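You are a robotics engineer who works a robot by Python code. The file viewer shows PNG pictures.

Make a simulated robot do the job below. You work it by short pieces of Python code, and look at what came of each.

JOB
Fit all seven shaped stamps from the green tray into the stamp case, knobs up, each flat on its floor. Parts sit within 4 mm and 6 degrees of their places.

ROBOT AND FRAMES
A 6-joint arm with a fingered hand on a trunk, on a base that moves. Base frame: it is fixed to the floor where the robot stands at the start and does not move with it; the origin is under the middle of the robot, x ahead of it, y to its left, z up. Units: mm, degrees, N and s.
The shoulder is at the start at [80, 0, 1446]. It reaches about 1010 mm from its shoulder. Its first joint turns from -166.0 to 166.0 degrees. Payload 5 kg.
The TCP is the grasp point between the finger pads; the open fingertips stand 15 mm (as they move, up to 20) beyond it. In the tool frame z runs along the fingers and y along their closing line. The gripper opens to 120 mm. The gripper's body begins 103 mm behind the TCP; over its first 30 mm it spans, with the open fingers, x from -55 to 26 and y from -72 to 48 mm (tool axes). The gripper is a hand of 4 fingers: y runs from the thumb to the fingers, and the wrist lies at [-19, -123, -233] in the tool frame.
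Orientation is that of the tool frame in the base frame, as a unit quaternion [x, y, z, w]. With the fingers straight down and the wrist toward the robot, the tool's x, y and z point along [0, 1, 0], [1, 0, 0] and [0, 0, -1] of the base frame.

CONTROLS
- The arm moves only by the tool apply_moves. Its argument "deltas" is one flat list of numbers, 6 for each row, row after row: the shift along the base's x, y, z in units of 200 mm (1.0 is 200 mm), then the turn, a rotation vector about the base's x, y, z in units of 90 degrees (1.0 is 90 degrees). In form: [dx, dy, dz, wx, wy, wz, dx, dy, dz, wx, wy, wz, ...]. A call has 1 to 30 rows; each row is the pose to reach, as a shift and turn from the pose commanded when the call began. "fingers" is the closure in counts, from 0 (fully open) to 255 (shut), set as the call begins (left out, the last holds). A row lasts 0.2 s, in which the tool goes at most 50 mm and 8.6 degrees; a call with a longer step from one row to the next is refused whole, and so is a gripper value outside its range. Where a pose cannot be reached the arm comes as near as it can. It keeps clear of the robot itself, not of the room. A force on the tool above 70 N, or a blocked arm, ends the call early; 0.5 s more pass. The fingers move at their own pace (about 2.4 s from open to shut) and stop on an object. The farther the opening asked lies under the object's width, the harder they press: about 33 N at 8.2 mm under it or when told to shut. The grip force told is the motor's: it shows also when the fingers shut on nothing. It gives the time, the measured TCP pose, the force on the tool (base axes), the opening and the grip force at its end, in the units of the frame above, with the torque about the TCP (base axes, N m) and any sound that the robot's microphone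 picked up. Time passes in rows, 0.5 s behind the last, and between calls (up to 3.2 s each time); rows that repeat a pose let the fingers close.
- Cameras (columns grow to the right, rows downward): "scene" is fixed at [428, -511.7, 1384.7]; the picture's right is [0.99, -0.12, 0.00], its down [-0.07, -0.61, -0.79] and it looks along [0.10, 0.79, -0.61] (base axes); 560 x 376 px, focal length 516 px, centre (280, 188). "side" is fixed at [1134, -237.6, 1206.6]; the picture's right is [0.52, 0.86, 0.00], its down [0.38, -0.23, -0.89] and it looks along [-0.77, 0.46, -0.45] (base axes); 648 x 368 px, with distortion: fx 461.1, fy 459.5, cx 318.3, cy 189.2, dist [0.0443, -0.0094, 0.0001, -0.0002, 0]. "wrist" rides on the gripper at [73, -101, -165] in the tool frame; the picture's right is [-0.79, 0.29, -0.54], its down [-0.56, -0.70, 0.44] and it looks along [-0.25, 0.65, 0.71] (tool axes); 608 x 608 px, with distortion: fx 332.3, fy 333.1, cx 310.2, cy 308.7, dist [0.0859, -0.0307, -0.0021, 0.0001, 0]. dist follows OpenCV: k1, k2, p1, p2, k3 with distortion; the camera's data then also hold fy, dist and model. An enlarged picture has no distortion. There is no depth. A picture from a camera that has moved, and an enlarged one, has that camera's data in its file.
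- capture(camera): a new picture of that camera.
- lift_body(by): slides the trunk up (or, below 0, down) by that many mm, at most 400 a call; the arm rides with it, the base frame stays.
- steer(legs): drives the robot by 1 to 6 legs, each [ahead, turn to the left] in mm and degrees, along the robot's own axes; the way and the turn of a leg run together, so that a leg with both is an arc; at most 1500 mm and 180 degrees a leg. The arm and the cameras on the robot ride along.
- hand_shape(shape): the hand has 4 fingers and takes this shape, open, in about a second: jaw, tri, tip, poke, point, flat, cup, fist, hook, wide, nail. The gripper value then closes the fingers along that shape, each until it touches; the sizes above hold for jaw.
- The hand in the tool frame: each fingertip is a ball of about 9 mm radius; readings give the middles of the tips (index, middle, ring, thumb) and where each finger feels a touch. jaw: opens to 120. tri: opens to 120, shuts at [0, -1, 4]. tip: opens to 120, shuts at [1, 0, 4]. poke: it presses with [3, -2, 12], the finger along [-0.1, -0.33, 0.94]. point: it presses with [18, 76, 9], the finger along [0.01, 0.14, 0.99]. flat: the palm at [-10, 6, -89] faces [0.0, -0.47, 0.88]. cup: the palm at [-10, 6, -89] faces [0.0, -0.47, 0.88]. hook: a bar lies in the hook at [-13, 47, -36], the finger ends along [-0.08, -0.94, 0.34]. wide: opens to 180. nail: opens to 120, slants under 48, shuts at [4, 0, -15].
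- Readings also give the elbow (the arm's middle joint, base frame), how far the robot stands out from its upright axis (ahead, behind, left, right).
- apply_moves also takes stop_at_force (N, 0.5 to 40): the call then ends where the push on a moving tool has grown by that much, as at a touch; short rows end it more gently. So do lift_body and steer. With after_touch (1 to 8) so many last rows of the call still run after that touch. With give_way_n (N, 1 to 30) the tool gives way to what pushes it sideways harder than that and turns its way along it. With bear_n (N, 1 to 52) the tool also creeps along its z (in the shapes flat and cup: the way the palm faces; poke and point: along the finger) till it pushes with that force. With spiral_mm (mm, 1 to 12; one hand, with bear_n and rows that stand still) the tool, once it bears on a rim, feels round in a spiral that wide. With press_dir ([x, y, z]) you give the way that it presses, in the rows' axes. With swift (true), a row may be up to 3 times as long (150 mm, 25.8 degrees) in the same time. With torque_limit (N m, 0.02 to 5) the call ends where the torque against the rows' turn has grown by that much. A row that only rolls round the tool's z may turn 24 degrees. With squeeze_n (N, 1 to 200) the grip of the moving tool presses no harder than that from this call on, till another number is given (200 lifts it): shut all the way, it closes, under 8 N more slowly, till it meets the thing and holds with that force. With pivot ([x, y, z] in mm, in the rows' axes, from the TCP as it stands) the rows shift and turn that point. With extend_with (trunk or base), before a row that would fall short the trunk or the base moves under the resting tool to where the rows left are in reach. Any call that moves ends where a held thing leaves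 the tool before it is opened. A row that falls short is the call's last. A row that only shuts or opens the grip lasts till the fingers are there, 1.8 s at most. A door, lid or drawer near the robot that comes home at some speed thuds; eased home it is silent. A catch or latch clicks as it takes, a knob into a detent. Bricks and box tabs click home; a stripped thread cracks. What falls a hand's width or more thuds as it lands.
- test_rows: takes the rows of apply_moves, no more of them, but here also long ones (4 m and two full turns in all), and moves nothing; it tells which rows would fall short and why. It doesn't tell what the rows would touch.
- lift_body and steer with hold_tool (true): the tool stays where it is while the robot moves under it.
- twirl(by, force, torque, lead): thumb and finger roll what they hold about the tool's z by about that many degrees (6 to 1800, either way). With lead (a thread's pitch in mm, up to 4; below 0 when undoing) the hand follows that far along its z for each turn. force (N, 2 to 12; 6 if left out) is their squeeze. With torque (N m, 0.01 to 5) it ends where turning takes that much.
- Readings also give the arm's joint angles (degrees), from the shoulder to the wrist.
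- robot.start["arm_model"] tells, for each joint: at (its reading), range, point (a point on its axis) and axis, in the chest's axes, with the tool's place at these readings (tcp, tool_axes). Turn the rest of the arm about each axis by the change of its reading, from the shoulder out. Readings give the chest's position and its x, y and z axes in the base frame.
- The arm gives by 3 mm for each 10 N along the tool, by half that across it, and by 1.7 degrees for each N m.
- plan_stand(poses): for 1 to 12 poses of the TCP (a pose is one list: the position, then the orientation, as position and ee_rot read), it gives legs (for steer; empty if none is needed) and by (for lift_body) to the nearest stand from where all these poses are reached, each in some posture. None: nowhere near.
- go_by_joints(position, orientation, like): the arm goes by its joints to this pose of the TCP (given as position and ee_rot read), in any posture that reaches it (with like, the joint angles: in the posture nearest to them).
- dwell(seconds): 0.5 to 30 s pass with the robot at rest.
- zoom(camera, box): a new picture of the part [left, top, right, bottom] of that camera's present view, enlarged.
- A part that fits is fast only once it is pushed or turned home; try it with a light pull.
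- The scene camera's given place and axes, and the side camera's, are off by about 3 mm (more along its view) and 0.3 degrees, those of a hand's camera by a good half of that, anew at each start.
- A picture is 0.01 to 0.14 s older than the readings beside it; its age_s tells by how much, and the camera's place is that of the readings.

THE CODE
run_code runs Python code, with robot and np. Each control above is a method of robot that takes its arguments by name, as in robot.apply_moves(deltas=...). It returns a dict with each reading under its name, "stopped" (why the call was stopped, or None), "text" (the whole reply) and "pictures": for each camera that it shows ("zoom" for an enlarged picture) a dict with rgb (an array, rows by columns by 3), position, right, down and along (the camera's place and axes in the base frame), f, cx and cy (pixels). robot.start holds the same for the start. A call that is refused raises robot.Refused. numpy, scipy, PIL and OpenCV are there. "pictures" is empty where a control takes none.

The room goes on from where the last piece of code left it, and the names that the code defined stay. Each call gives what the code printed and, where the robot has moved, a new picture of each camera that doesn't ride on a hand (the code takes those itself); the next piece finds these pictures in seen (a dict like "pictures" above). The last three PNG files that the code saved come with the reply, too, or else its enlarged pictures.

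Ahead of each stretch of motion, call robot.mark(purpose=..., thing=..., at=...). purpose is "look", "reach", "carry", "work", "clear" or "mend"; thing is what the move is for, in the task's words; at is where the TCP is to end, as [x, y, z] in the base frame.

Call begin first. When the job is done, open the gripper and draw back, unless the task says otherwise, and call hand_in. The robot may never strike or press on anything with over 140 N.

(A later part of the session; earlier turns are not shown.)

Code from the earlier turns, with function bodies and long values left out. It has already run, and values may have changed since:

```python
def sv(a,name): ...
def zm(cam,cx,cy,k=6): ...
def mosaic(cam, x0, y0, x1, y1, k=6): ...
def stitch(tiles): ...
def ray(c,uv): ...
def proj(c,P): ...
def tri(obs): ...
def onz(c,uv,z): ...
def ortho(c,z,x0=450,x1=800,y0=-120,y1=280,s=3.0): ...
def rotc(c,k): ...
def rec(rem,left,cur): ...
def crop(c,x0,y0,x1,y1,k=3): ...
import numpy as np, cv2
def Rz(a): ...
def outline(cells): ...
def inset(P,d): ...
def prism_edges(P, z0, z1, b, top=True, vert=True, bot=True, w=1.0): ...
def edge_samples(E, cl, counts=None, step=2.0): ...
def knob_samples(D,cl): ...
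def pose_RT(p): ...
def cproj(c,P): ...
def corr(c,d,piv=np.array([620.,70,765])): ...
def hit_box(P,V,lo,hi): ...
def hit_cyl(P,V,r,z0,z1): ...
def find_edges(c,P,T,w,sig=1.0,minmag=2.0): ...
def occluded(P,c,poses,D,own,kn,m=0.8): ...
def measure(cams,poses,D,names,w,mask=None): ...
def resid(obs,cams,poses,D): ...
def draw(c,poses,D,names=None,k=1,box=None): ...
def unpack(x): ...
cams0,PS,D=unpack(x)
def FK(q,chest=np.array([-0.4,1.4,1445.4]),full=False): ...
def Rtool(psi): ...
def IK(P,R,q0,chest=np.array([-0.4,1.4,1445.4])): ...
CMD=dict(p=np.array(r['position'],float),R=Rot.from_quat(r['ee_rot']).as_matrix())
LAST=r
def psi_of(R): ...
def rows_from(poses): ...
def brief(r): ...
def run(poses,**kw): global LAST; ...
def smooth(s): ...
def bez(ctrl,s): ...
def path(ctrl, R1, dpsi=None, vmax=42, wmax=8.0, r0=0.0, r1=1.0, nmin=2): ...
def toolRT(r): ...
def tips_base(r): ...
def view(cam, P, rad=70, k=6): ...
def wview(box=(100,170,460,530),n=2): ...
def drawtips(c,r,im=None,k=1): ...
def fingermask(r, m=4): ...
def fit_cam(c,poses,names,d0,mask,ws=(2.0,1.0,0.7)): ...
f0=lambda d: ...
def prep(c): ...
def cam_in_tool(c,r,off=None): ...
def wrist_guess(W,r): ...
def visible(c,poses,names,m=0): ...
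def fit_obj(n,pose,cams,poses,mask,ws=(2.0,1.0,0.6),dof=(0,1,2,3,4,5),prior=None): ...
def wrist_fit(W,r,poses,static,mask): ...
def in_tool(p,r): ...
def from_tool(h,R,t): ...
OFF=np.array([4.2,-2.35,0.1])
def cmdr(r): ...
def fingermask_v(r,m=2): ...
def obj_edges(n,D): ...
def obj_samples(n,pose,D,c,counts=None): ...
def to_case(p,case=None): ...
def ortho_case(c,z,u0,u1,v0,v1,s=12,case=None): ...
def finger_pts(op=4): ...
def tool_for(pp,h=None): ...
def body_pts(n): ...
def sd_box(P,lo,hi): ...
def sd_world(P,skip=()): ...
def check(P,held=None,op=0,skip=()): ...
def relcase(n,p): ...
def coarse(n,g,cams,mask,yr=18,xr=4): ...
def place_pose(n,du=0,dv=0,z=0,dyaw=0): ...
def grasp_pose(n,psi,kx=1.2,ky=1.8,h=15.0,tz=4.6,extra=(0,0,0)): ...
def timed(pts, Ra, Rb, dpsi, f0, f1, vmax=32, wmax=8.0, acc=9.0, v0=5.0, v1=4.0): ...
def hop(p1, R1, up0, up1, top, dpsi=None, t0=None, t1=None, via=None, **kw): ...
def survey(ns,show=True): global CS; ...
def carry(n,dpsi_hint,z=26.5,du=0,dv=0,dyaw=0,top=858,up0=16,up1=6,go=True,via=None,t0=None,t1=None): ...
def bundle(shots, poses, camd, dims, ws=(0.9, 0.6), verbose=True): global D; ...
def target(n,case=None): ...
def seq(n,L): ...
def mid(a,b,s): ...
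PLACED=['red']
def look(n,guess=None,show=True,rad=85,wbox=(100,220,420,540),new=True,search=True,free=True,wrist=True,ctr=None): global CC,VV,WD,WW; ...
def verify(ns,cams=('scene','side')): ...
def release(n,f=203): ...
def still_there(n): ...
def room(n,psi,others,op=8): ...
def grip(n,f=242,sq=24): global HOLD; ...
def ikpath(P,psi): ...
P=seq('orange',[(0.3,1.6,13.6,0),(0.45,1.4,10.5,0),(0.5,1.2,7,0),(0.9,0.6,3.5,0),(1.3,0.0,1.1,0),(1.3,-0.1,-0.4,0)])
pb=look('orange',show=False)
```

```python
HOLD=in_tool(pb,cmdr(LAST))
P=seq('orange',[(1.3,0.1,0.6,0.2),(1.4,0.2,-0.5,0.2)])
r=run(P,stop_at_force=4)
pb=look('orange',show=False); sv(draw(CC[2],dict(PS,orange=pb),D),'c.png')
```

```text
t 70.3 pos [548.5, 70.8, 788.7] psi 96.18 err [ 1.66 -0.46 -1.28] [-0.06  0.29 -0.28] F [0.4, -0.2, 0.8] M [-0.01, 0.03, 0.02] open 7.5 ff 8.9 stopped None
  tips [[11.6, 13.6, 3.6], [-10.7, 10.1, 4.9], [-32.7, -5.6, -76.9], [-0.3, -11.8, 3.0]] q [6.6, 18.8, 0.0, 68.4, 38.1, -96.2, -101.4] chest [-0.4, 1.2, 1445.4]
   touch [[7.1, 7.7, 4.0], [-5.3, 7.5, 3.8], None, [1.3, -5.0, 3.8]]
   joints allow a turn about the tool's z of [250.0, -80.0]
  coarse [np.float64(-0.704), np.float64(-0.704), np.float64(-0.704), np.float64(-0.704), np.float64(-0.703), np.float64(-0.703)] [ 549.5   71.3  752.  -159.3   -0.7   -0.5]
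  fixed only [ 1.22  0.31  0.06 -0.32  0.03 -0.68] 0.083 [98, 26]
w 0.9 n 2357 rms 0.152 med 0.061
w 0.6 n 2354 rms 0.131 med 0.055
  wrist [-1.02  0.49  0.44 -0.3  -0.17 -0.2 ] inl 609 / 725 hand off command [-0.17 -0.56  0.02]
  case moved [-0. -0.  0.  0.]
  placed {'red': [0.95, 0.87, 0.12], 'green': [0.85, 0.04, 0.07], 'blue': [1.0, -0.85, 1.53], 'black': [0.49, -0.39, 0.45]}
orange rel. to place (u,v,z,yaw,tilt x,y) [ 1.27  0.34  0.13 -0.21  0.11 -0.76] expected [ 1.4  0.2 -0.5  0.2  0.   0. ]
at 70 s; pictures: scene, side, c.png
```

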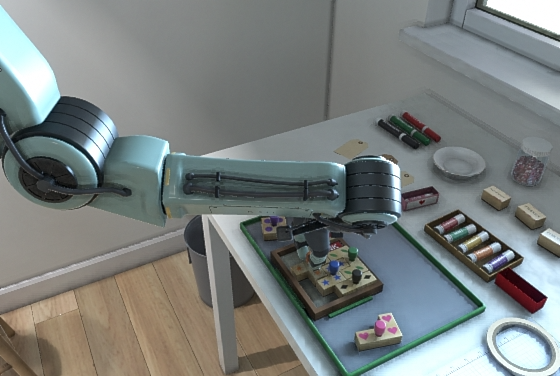

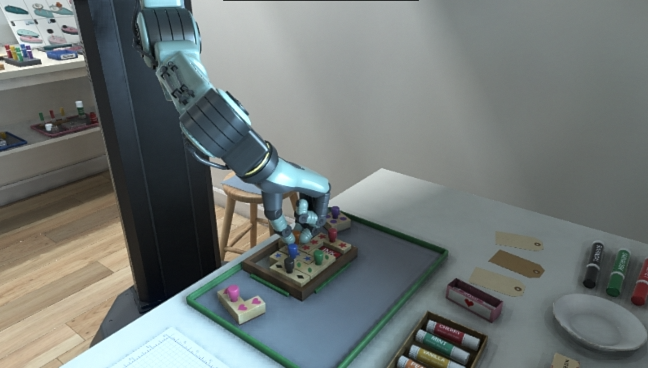

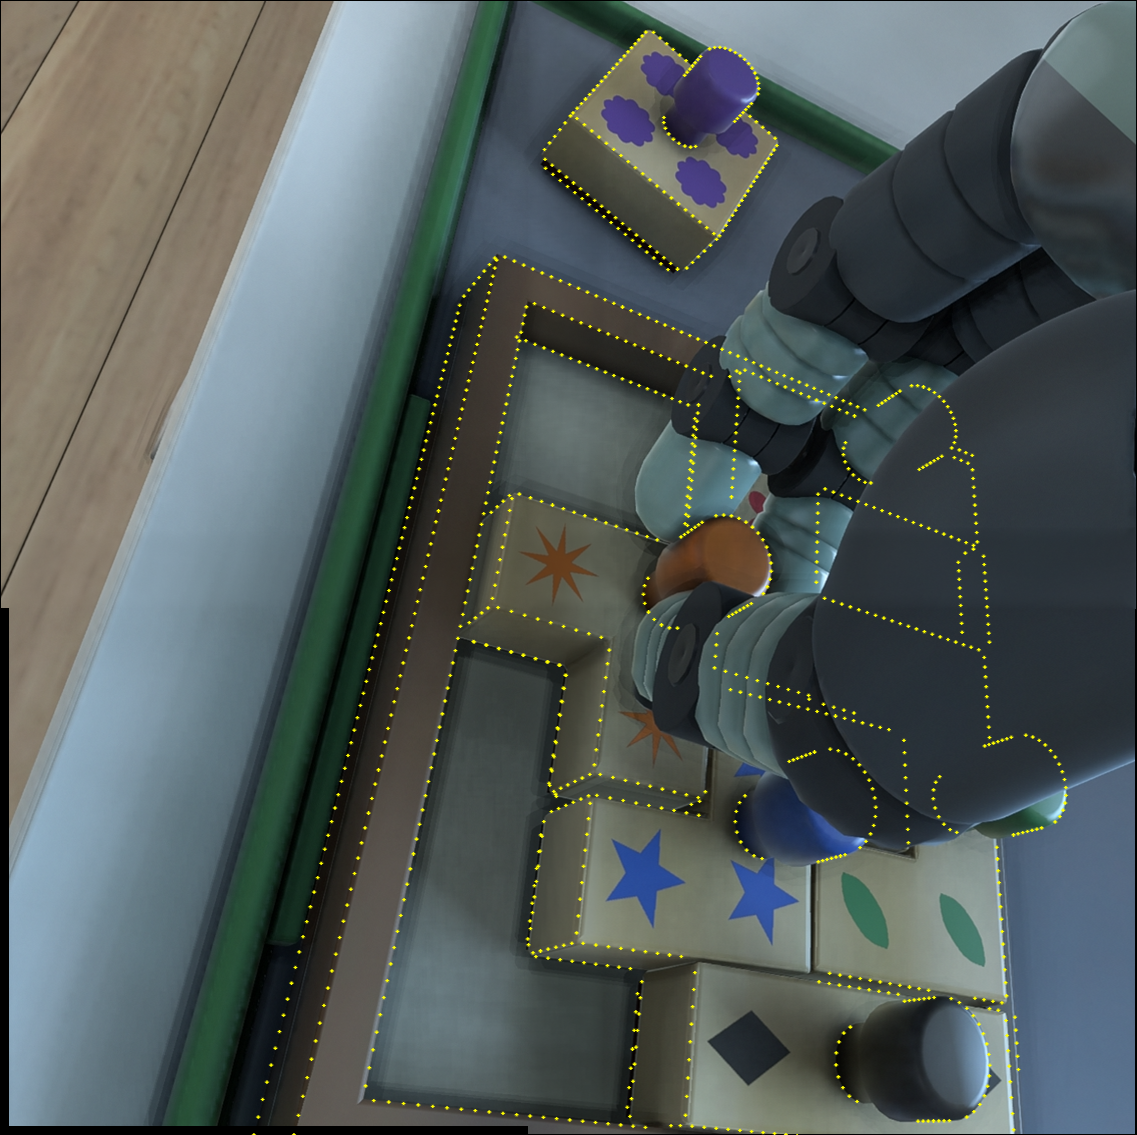

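```python
PS['orange']=np.r_[pb[:2],target('orange')[2],pb[3]]; PLACED.append('orange')
verify(['purple'])
S=finger_pts(9); Q=S[:,:3]@CMD['R'].T+CMD['p']+OFF
print({k:round(float((d-S[:,3]).min()),1) for k,d in sd_world(Q).items()})
g,R=grasp_pose('purple',56,kx=0.8,ky=2.0)
P=hop(g,R,22,20,845,vmax=30); print(len(P),g); check(P,op=9); check(P,op=9,skip=('orange','purple'))
```

```text
purple shift [-0.04  0.02  0.   -0.03] {'rms': 0.132, 'n': [146, 119], 'sd': [0.06, 0.05, 0.22]}
{'purple': 51.6, 'blue': 4.5, 'orange': 3.0, 'red': 3.6, 'black': 25.3, 'green': 13.2, 'pink': 100.5, 'case': 16.5}
10 [496.85932043 181.2403622  785.41728015]
clear ora:3 ora:4 ora:14 ora:23 ora:32 pur:31 pur:22 pur:10 pur:4 pur:4
every row is in reach
clear red:6 blu:11 blu:21 red:28 red:33 red:41 cas:51 cas:45 cas:36 cas:34
every row is in reach
at 70 s; pictures: scene, side, v.png
```

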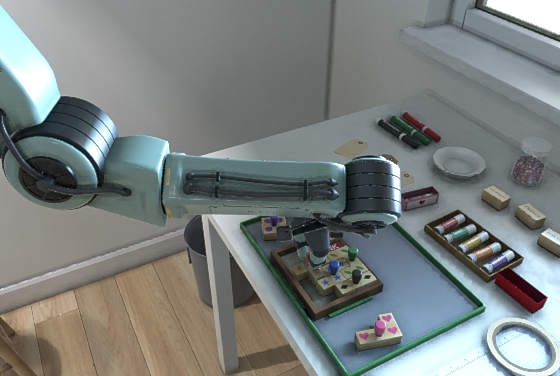

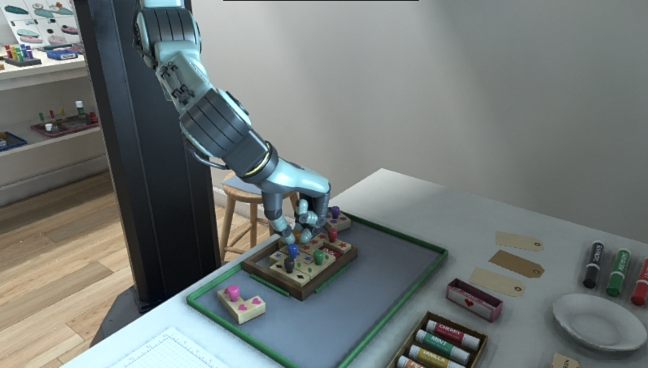

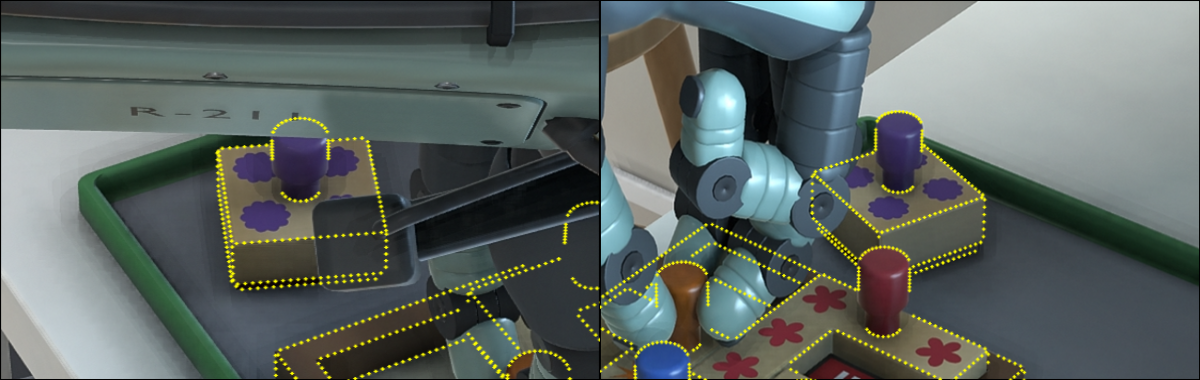

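```python
release('orange',209); assert still_there('purple')
robot.mark(purpose='reach',thing='purple stamp',at=g.round(1).tolist())
r=run(P)
pb=look('purple',guess=PS['purple'],search=False,free=False,rad=60); print((pb[:4]-PS['purple']).round(2))
survey(['case']+PLACED,show=False); sv(draw(CS[1],PS,D,k=1.3),'a.png')
```

```text
t 71.8 pos [548.4, 70.8, 788.6] psi 96.18 err [ 1.56 -0.46 -1.38] [-0.17  0.29 -0.28] F [-0.5, -0.2, 0.1] M [-0.01, 0.01, 0.0] open 23.0 ff 0.1 stopped None
  tips [[12.4, 20.1, 5.4], [-11.3, 20.3, 4.1], [-33.3, -8.2, -65.5], [-0.6, -20.8, 2.7]] q [6.6, 18.8, 0.0, 68.3, 38.1, -96.2, -101.4] chest [-0.4, 1.2, 1445.4]
   mean force [0.29, 0.01, 0.5]
   joints allow a turn about the tool's z of [250.0, -80.0]
purple edges found [136, 92] [0.91, 0.85]
t 74.3 pos [496.4, 181.0, 783.2] psi 56.06 err [-0.46 -0.24 -2.22] [0.07 0.22 0.06] F [1.0, 0.6, 0.4] M [-0.01, -0.01, -0.02] open 23.0 ff 0.0 stopped None
  tips [[12.4, 20.1, 5.4], [-11.3, 20.3, 4.1], [-33.3, -8.2, -65.5], [-0.6, -20.8, 2.7]] q [-10.5, -1.2, 0.0, 94.2, 27.7, -67.9, -50.3] chest [-0.6, 1.3, 1445.4]
   joints allow a turn about the tool's z of [170.0, -140.0]
  fixed only [  6.41  87.11  -5.8  -21.03   0.32  -0.27] 0.101 [104, 126]
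w 0.9 n 982 rms 0.169 med 0.083
w 0.6 n 984 rms 0.156 med 0.08
  wrist [ 0.28 -5.26 -0.69  0.96 -0.07  0.88] inl 202 / 270 hand off command [-0.2  -0.76  0.17]
purple rel. to place (u,v,z,yaw,tilt x,y) [  6.39  87.26  -5.88 -20.81   0.4   -0.22] expected [  6.25  87.11  -5.95 -20.84   0.     0.  ]
[0.08 0.19 0.07 0.03]
case moved [-0.02 -0.01  0.    0.  ] {'rms': 0.182, 'n': [492, 493], 'sd': [0.03, 0.04, 0.03]}
red free [0.69 0.6  0.12 0.06 0.25 0.16] flat [ 0.73  0.62 -0.01] 0.107 [149, 130]
green free [ 0.88 -0.03  0.01 -0.05 -0.03 -0.11] flat [ 0.86 -0.02 -0.  ] 0.096 [78, 99]
blue free [ 1.02 -0.88 -0.02  1.52 -0.16 -0.13] flat [ 1.   -0.86  1.51] 0.113 [130, 81]
black free [ 0.52  0.   -0.05  0.1   0.7   0.14] flat [ 0.48 -0.33  0.41] 0.119 [109, 107]
orange free [ 0.71  0.38  0.02  0.32 -0.22 -0.47] flat [0.54 0.52 0.6 ] 0.123 [138, 85]
at 74 s; pictures: scene, side, b.png, c.png, a.png
```

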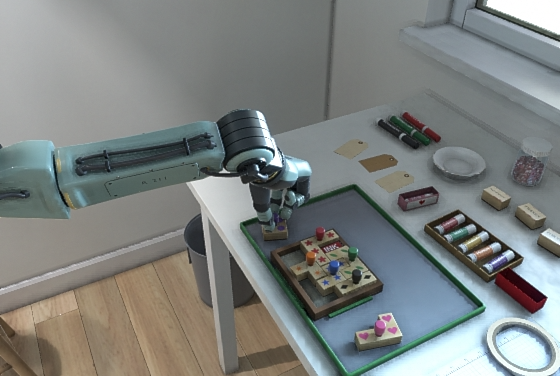

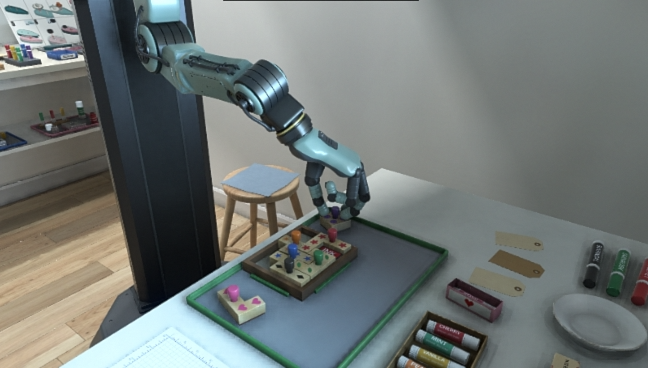

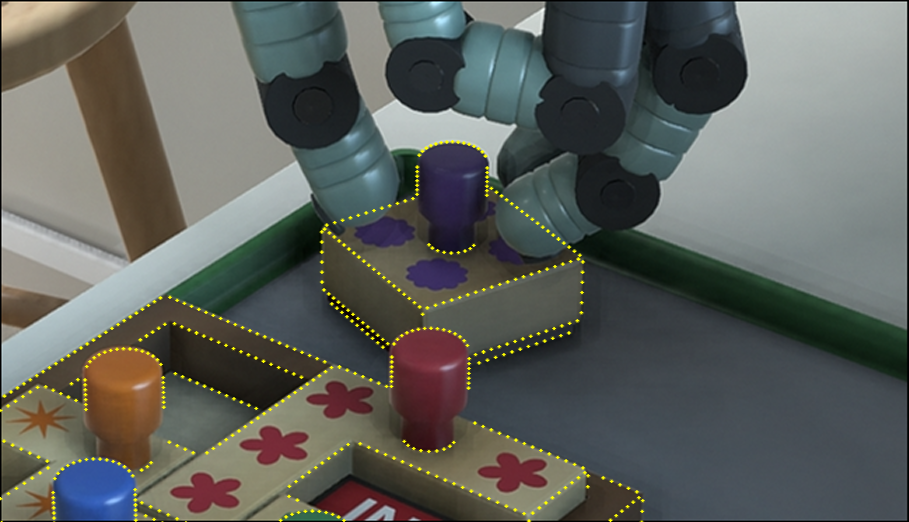

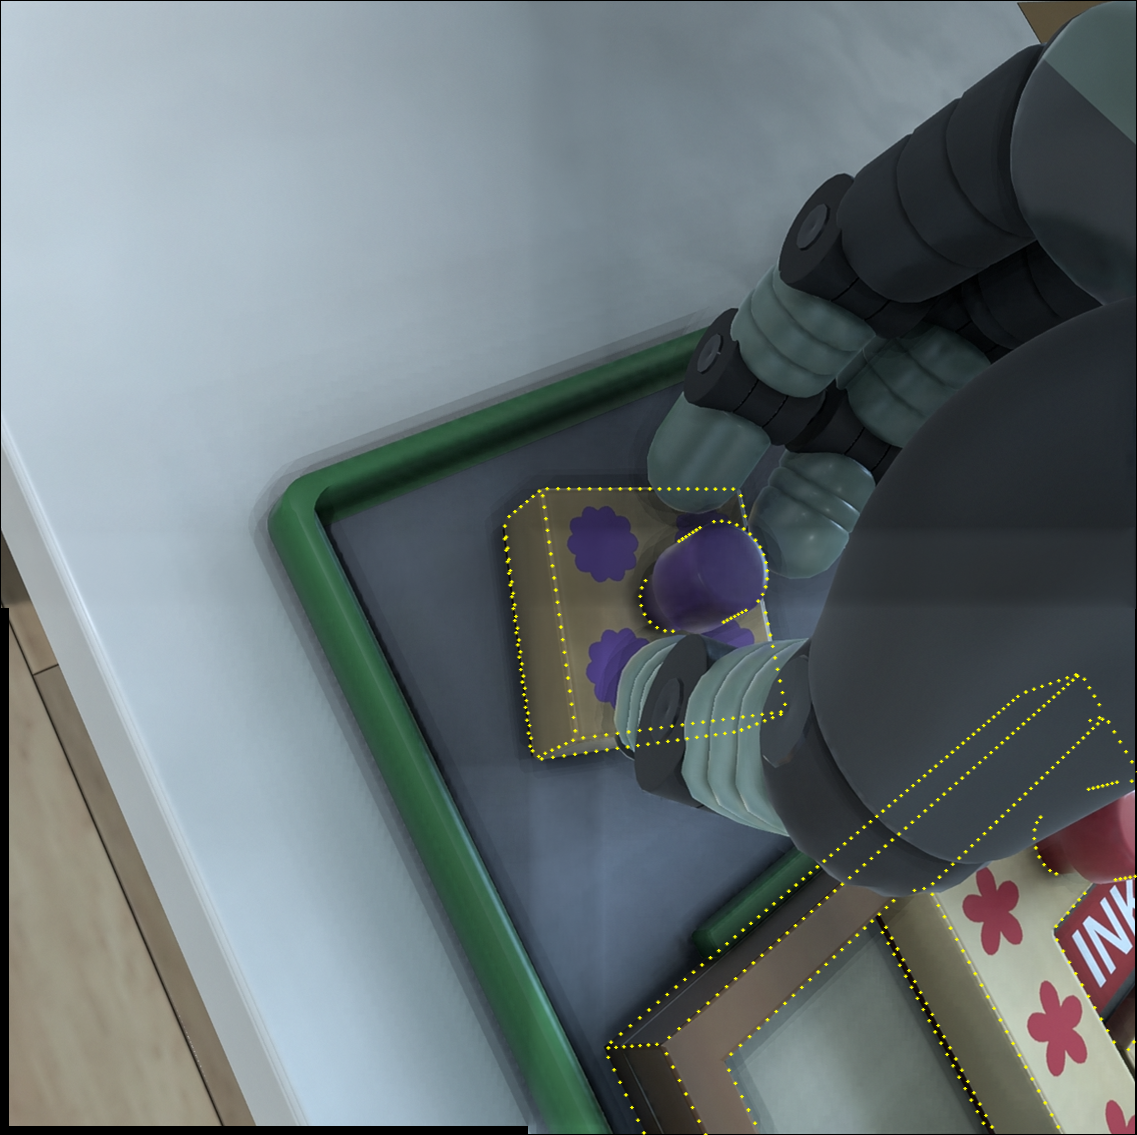

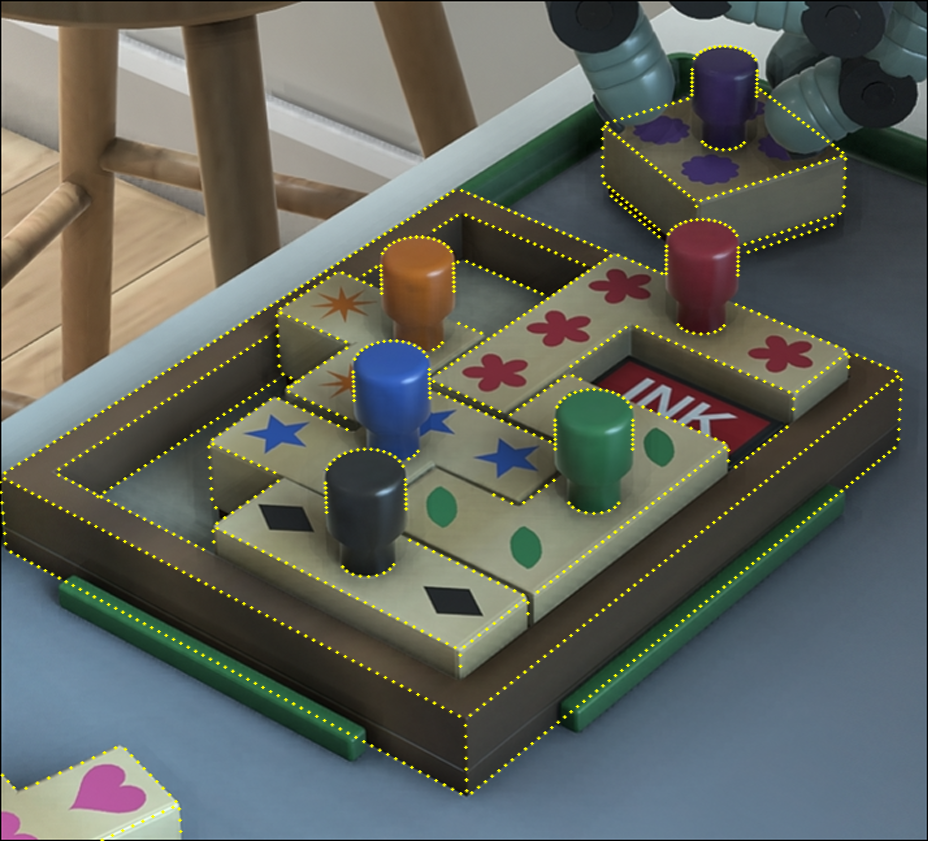

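```python
pb=grip('purple',f=247,sq=14)
P=carry('purple',21,du=-3,dv=3.5,dyaw=-1,top=840,up0=22,up1=4,z=24,t0=12)
```

```text
t 75.8 pos [496.6, 181.1, 783.3] psi 56.28 err [-0.26 -0.14 -2.12] [0.07 0.22 0.28] F [-0.7, 1.2, 0.2] M [-0.01, -0.02, 0.03] open 11.3 ff 9.7 stopped None
  tips [[9.9, 13.0, 4.4], [-11.2, 13.2, 2.9], [-33.2, -8.2, -72.2], [0.4, -11.8, 2.4]] q [-10.5, -1.2, 0.0, 94.2, 27.7, -67.9, -50.4] chest [-0.5, 1.3, 1445.4]
   mean force [-0.25, -0.14, 0.12]
   touch [[6.4, 7.9, 3.6], [-5.6, 8.0, 2.7], None, [0.2, -5.0, 2.8]]
   joints allow a turn about the tool's z of [170.0, -140.0]
  coarse [np.float64(-0.799), np.float64(-0.798), np.float64(-0.798), np.float64(-0.798), np.float64(-0.797), np.float64(-0.797)] [503.6 180.3 747.2   0.2  -1.7  -0.3]
  fixed only [  7.85  85.85  -5.01 -20.08  -1.51   0.11] 0.099 [111, 116]
w 0.9 n 1020 rms 0.132 med 0.075
w 0.6 n 1029 rms 0.128 med 0.074
  wrist [ 0.91 -3.63 -0.68  0.55  0.11  0.74] inl 223 / 289 hand off command [ 0.04 -0.6  -0.5 ]
purple rel. to place (u,v,z,yaw,tilt x,y) [  7.78  86.    -5.09 -19.93  -1.45   0.25] expected [  6.27  87.11  -5.95 -20.84   0.     0.  ]
moved [ 1.8  -0.5   0.86  0.91] [-1.45  0.25]
knob in tool [-0.61  3.4   3.75]
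8 rows; psi 74.9 turn 18.9 apex 833.0
clear cas:28 cas:28 cas:27 red:23 red:22 ora:16 ora:7 ora:5
every row is in reach
at 76 s; pictures: scene, side, c.png
```

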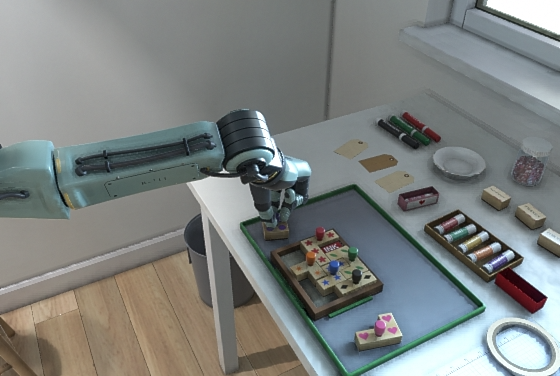

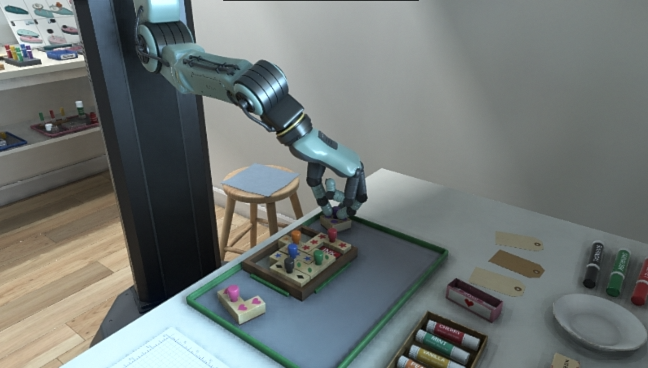

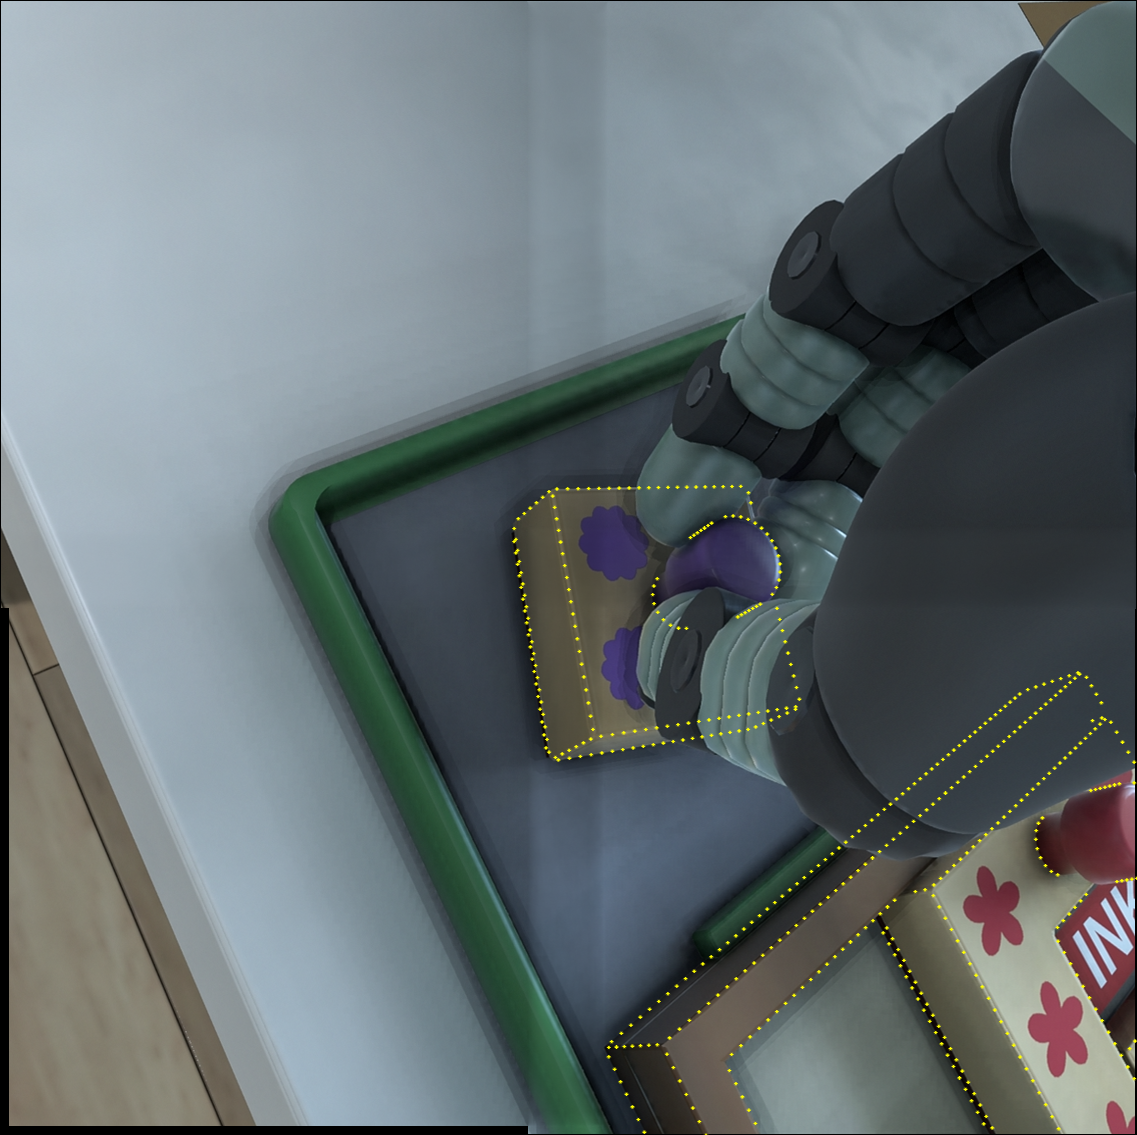

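```python
P=carry('purple',21,du=-3,dv=4.5,dyaw=-1,top=842,up0=22,up1=6,z=24,t0=12)
robot.mark(purpose='carry',thing='purple stamp',at=tool_for(target('purple'))[0].round(1).tolist())
r=run(P)
pb=look('purple')
```

```text
8 rows; psi 74.9 turn 18.9 apex 835.0
clear cas:28 cas:28 cas:27 red:25 red:24 ora:15 ora:7 red:6
every row is in reach
t 77.9 pos [516.4, 98.3, 812.9] psi 74.59 err [-0.16 -1.31 -1.54] [ 0.21  0.13 -0.33] F [0.7, -0.6, -0.3] M [-0.01, 0.01, -0.01] open 9.1 ff 9.3 stopped None
  tips [[11.2, 11.8, 4.1], [-12.0, 12.0, 3.4], [-33.2, -4.9, -77.7], [-0.1, -12.2, 2.5]] q [4.3, 6.2, 0.0, 89.8, 37.8, -88.5, -77.1] chest [-0.6, 1.2, 1445.4]
   touch [[5.9, 7.8, 4.1], [-6.6, 7.9, 3.7], None, [-0.2, -3.9, 3.1]]
   joints allow a turn about the tool's z of [170.0, -60.0]
  coarse [np.float64(-0.749), np.float64(-0.749), np.float64(-0.749), np.float64(-0.749), np.float64(-0.749), np.float64(-0.748)] [521.9  99.5 775.5  13.5  -1.8  -0. ]
  fixed only [-3.69  3.53 23.43 -7.23 -1.93  0.04] 0.089 [138, 122]
w 0.9 n 1975 rms 0.127 med 0.066
w 0.6 n 1977 rms 0.118 med 0.064
  wrist [-1.83  0.78 -0.83 -0.22 -0.26 -0.28] inl 427 / 569 hand off command [-0.71 -0.31 -0.71]
  case moved [-0.02  0.06  0.    0.06]
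  placed {'red': [0.84, 0.52, -0.09], 'green': [0.94, -0.14, -0.1], 'blue': [0.97, -0.98, 1.4], 'black': [0.58, -0.59, 0.24], 'orange': [0.61, 0.39, 0.37]}
purple rel. to place (u,v,z,yaw,tilt x,y) [-3.6   3.39 23.56 -7.3  -1.92  0.26] expected [-2.95  4.47 24.   -1.06  0.    0.  ]
at 78 s; pictures: scene, side, a.png, b.png, c.png
```

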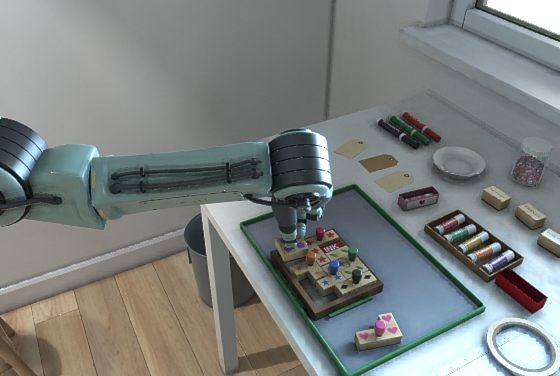

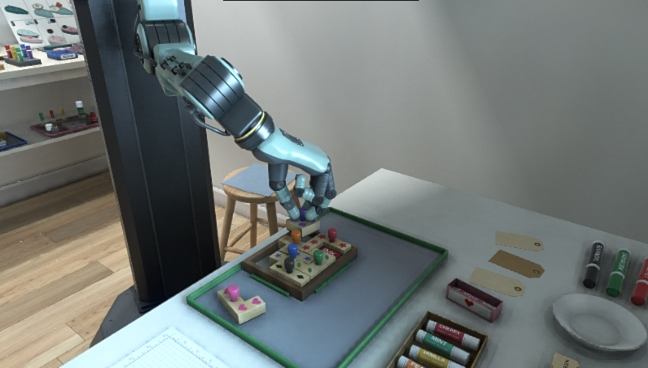

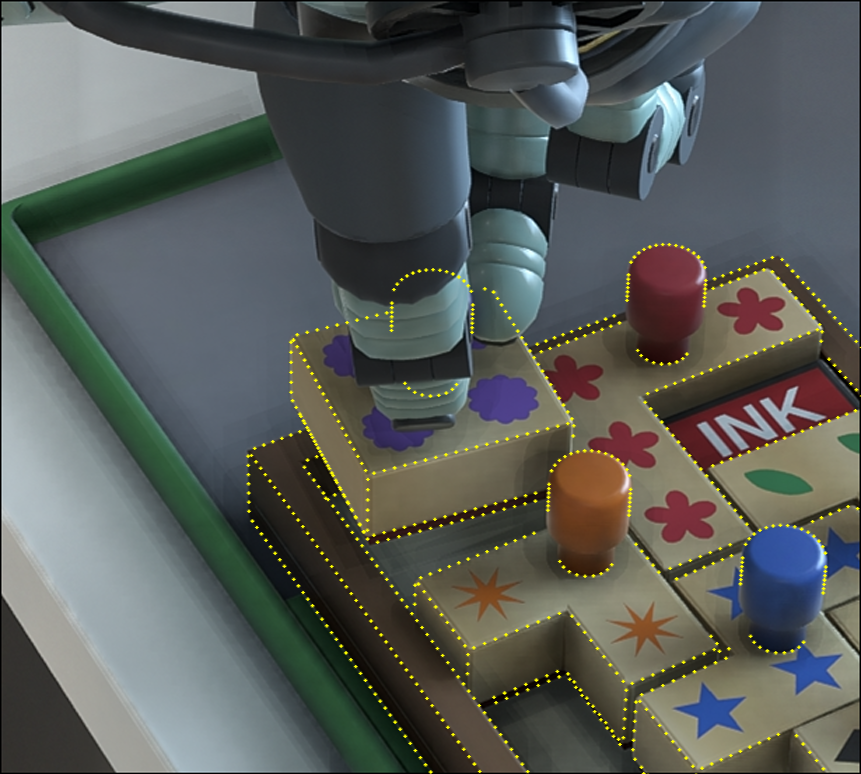

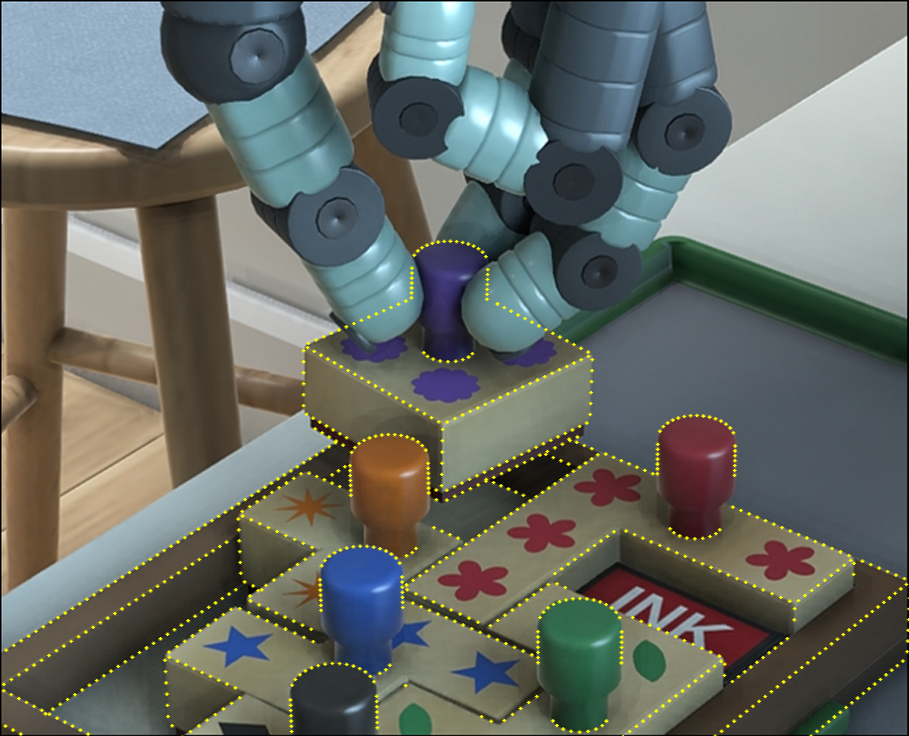

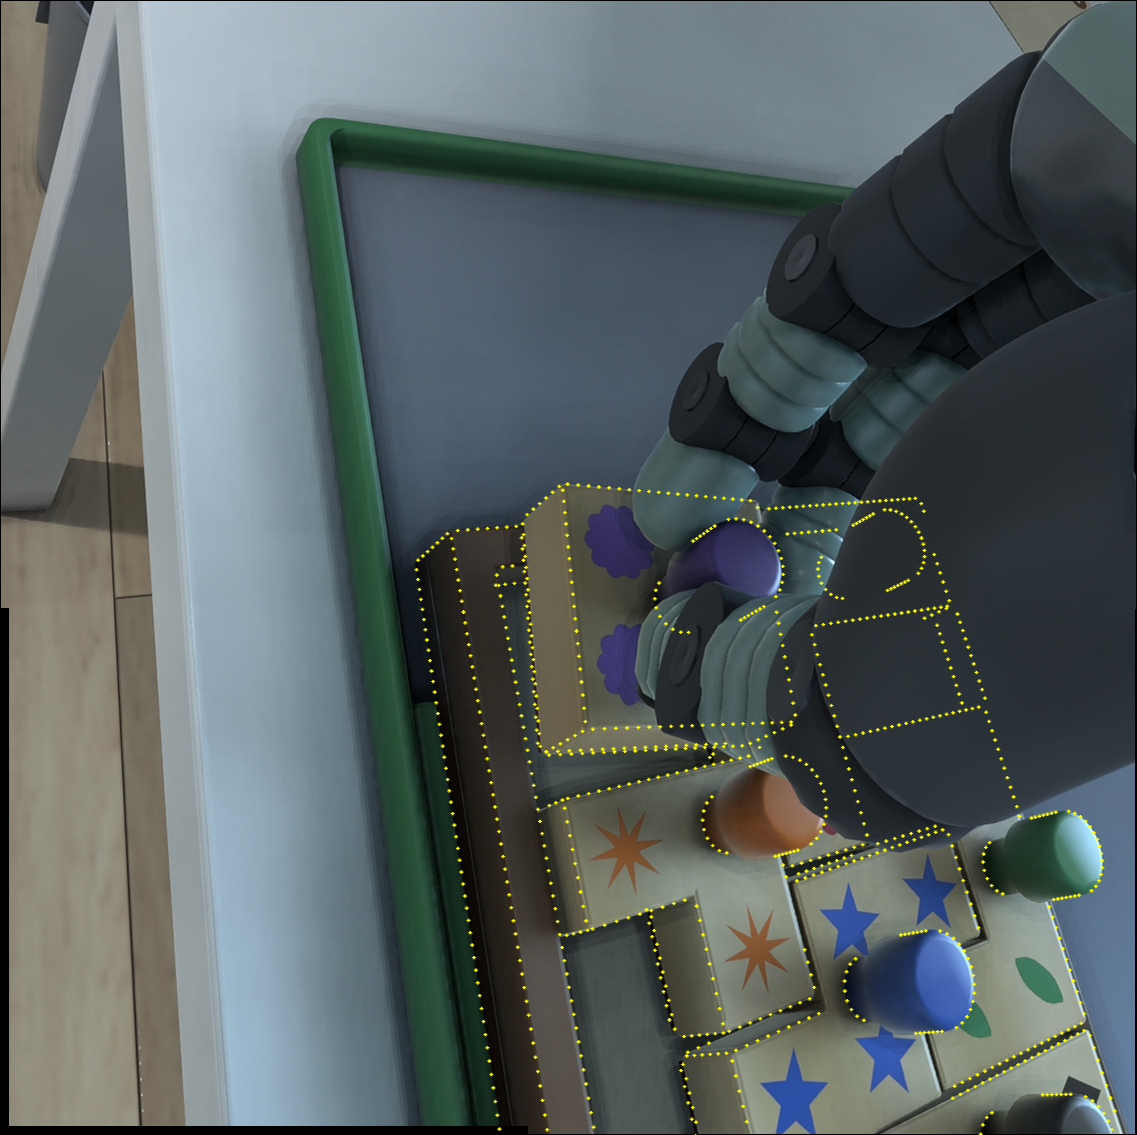

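```python
HOLD=in_tool(pb,cmdr(LAST))
P=seq('purple',[(-2,2.8,22,0),(-1.3,2.4,15.5,0)]); check(P+seq('purple',[(0.3,0,0,0)]),'purple',op=2)
r=run(P,stop_at_force=4)
pb=look('purple',show=False); sv(draw(CC[2],dict(PS,purple=pb),D),'c.png'); sv(draw(CC[1],dict(PS,purple=pb),D,k=1.4),'b.png')
```

```text
clear ora:4 ora:2 cas:-1
every row is in reach
t 78.8 pos [519.0, 98.2, 805.7] psi 82.29 err [-0.31  0.15 -0.58] [ 0.12 -0.17  0.06] F [0.5, 0.1, -0.7] M [0.0, 0.0, 0.03] open 10.3 ff 9.3 stopped None
  tips [[11.8, 11.8, 4.4], [-12.0, 12.0, 3.4], [-33.2, -4.9, -77.7], [-0.1, -12.8, 2.3]] q [5.2, 9.2, 0.0, 84.0, 40.4, -91.4, -85.6] chest [-0.9, 1.5, 1445.4]
   touch [[5.7, 9.3, 4.2], [-6.7, 7.2, 3.7], None, [-0.5, -4.3, 3.5]]
   joints allow a turn about the tool's z of [190.0, -60.0]
  coarse [np.float64(-0.802), np.float64(-0.802), np.float64(-0.802), np.float64(-0.802), np.float64(-0.801), np.float64(-0.8)] [524.8  99.8 768.6  21.6   0.   -0.2]
  fixed only [-0.73  2.89 16.29  0.55 -0.27 -0.8 ] 0.09 [132, 95]
w 0.9 n 1984 rms 0.123 med 0.063
w 0.6 n 1978 rms 0.113 med 0.061
  wrist [-1.69  1.05 -0.27 -0.31 -0.5   0.07] inl 471 / 553 hand off command [-0.44  0.31 -0.06]
  case moved [ 0.05 -0.03  0.   -0.04]
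  placed {'red': [0.75, 0.56, -0.03], 'green': [0.89, -0.08, -0.0], 'blue': [0.98, -0.93, 1.39], 'black': [0.51, -0.42, 0.07], 'orange': [0.63, 0.4, 0.35]}
purple rel. to place (u,v,z,yaw,tilt x,y) [-0.8   2.87 16.35  0.55 -0.28 -0.69] expected [-1.36  2.42 15.5   0.04 -0.   -0.  ]
at 79 s; pictures: scene, side, c.png, b.png
```

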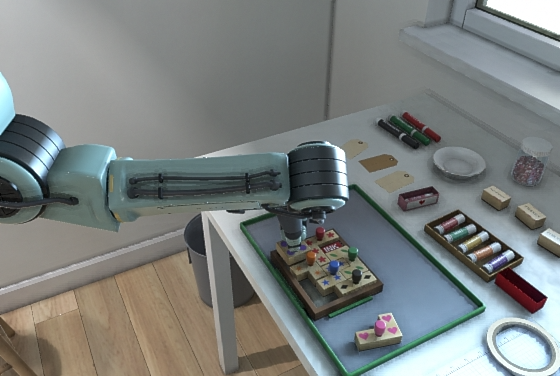

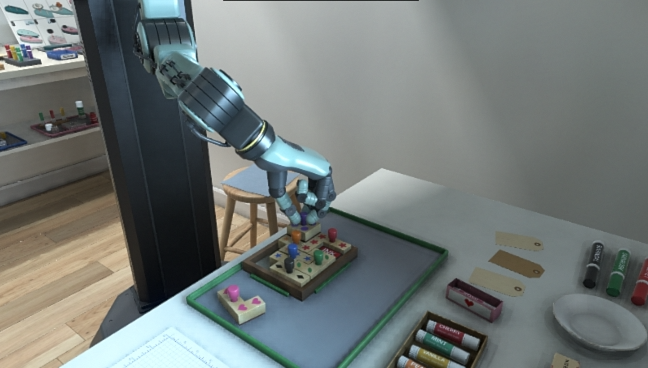

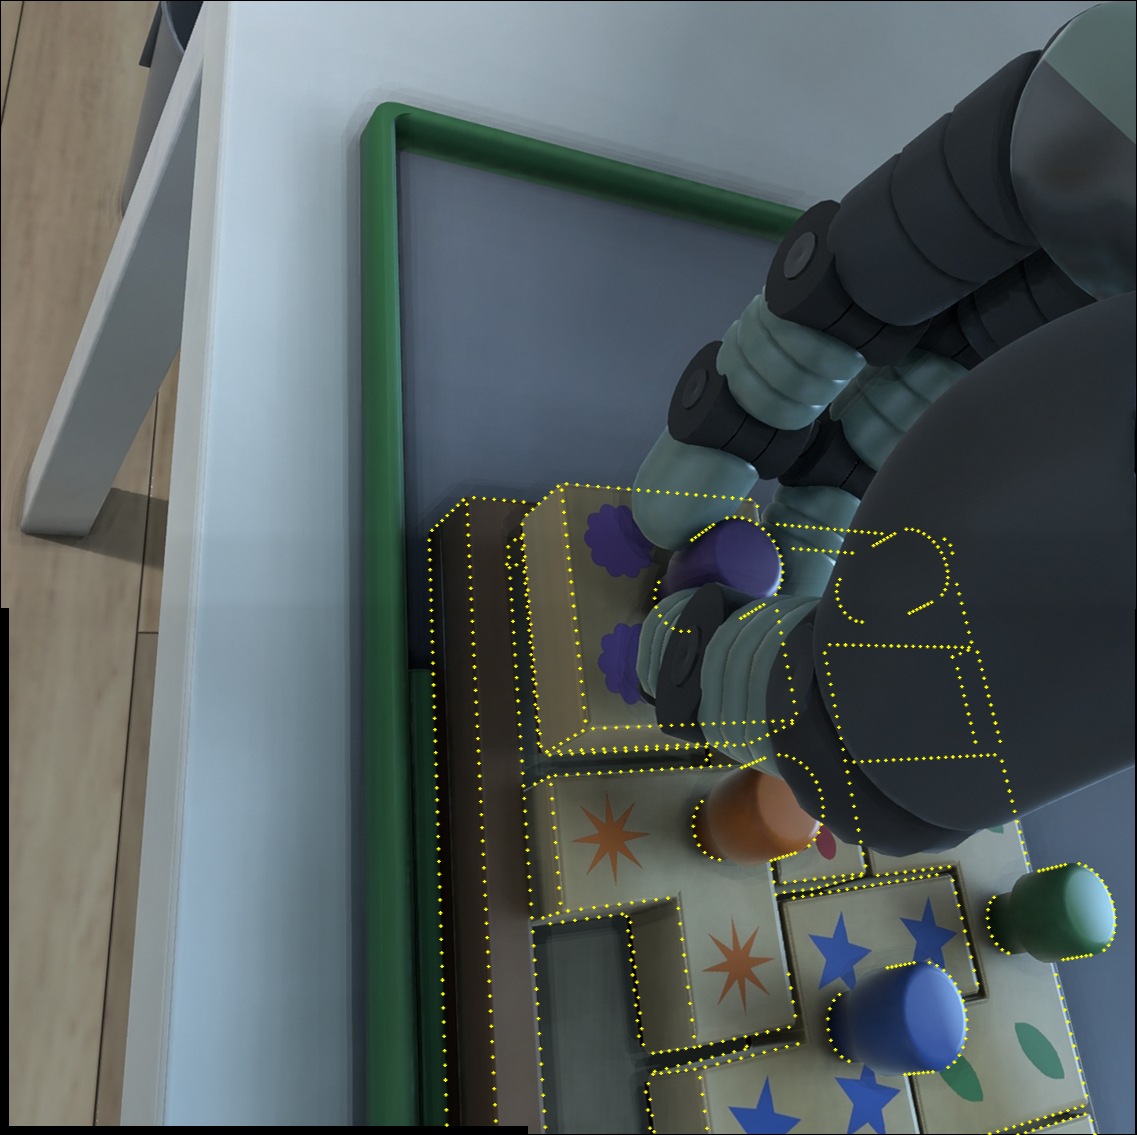

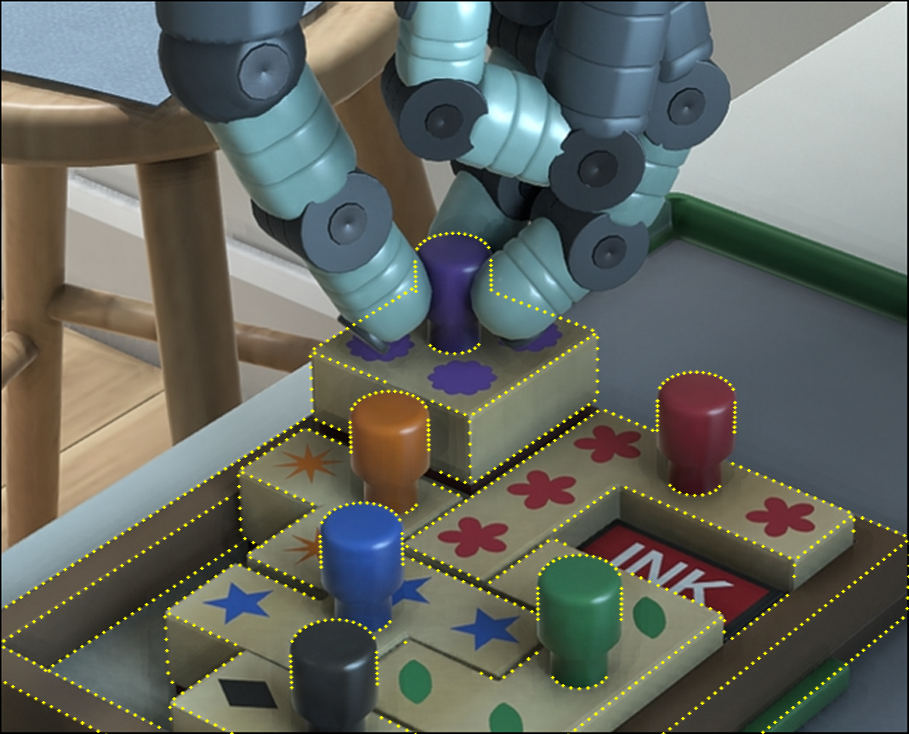

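```python
HOLD=in_tool(pb,cmdr(LAST))
P=seq('purple',[(0.35,0.0,14.5,0),(0.35,-0.1,11.3,0),(0.35,-0.1,7.5,0),(0.3,0.2,4,0),(0.3,0.5,1.2,0),(0.3,0.5,-0.5,0)])
r=run(P,stop_at_force=4)
pb=look('purple',show=False); sv(draw(CC[2],dict(PS,purple=pb),D),'c.png'); sv(draw(CC[1],dict(PS,purple=pb),D,k=1.4),'b.png')
```

```text
t 80.3 pos [520.7, 95.5, 788.4] psi 81.80 err [-0.9  -0.56 -1.03] [0.01 0.06 0.18] F [-0.5, -0.6, 1.1] M [0.04, 0.0, 0.02] open 10.9 ff 9.9 stopped None
  tips [[11.8, 11.8, 4.4], [-12.0, 12.0, 3.4], [-33.2, -4.9, -77.7], [-0.1, -12.8, 2.3]] q [5.5, 10.1, 0.0, 80.0, 40.5, -89.6, -86.8] chest [-0.5, 1.2, 1445.4]
   touch [[6.4, 8.7, 4.0], [-7.2, 7.8, 2.8], None, [-0.4, -3.4, 3.3]]
   joints allow a turn about the tool's z of [200.0, -90.0]
  coarse [np.float64(-0.754), np.float64(-0.754), np.float64(-0.754), np.float64(-0.753), np.float64(-0.752), np.float64(-0.752)] [526.2  97.5 752.3  21.    0.6   0.5]
  fixed only [ 0.18  0.68 -0.33 -0.76 -0.32 -1.15] 0.074 [26, 18]
w 0.9 n 1788 rms 0.139 med 0.063
w 0.6 n 1741 rms 0.123 med 0.06
  wrist [-1.03  2.25  1.11 -0.69 -0.09 -0.03] inl 315 / 413 hand off command [-0.73  0.29  0.07]
  case moved [ 0.02  0.04  0.   -0.04]
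  placed {'red': [0.64, 0.58, 0.08], 'green': [0.79, -0.04, -0.11], 'blue': [0.91, -0.93, 1.48], 'black': [0.48, -0.45, 0.76], 'orange': [0.78, -0.34, -0.14]}
purple rel. to place (u,v,z,yaw,tilt x,y) [-0.07  0.32 -0.02 -0.38  0.2  -0.67] expected [ 0.24  0.45 -0.5   0.04 -0.   -0.  ]
at 80 s; pictures: scene, side, c.png, b.png
```

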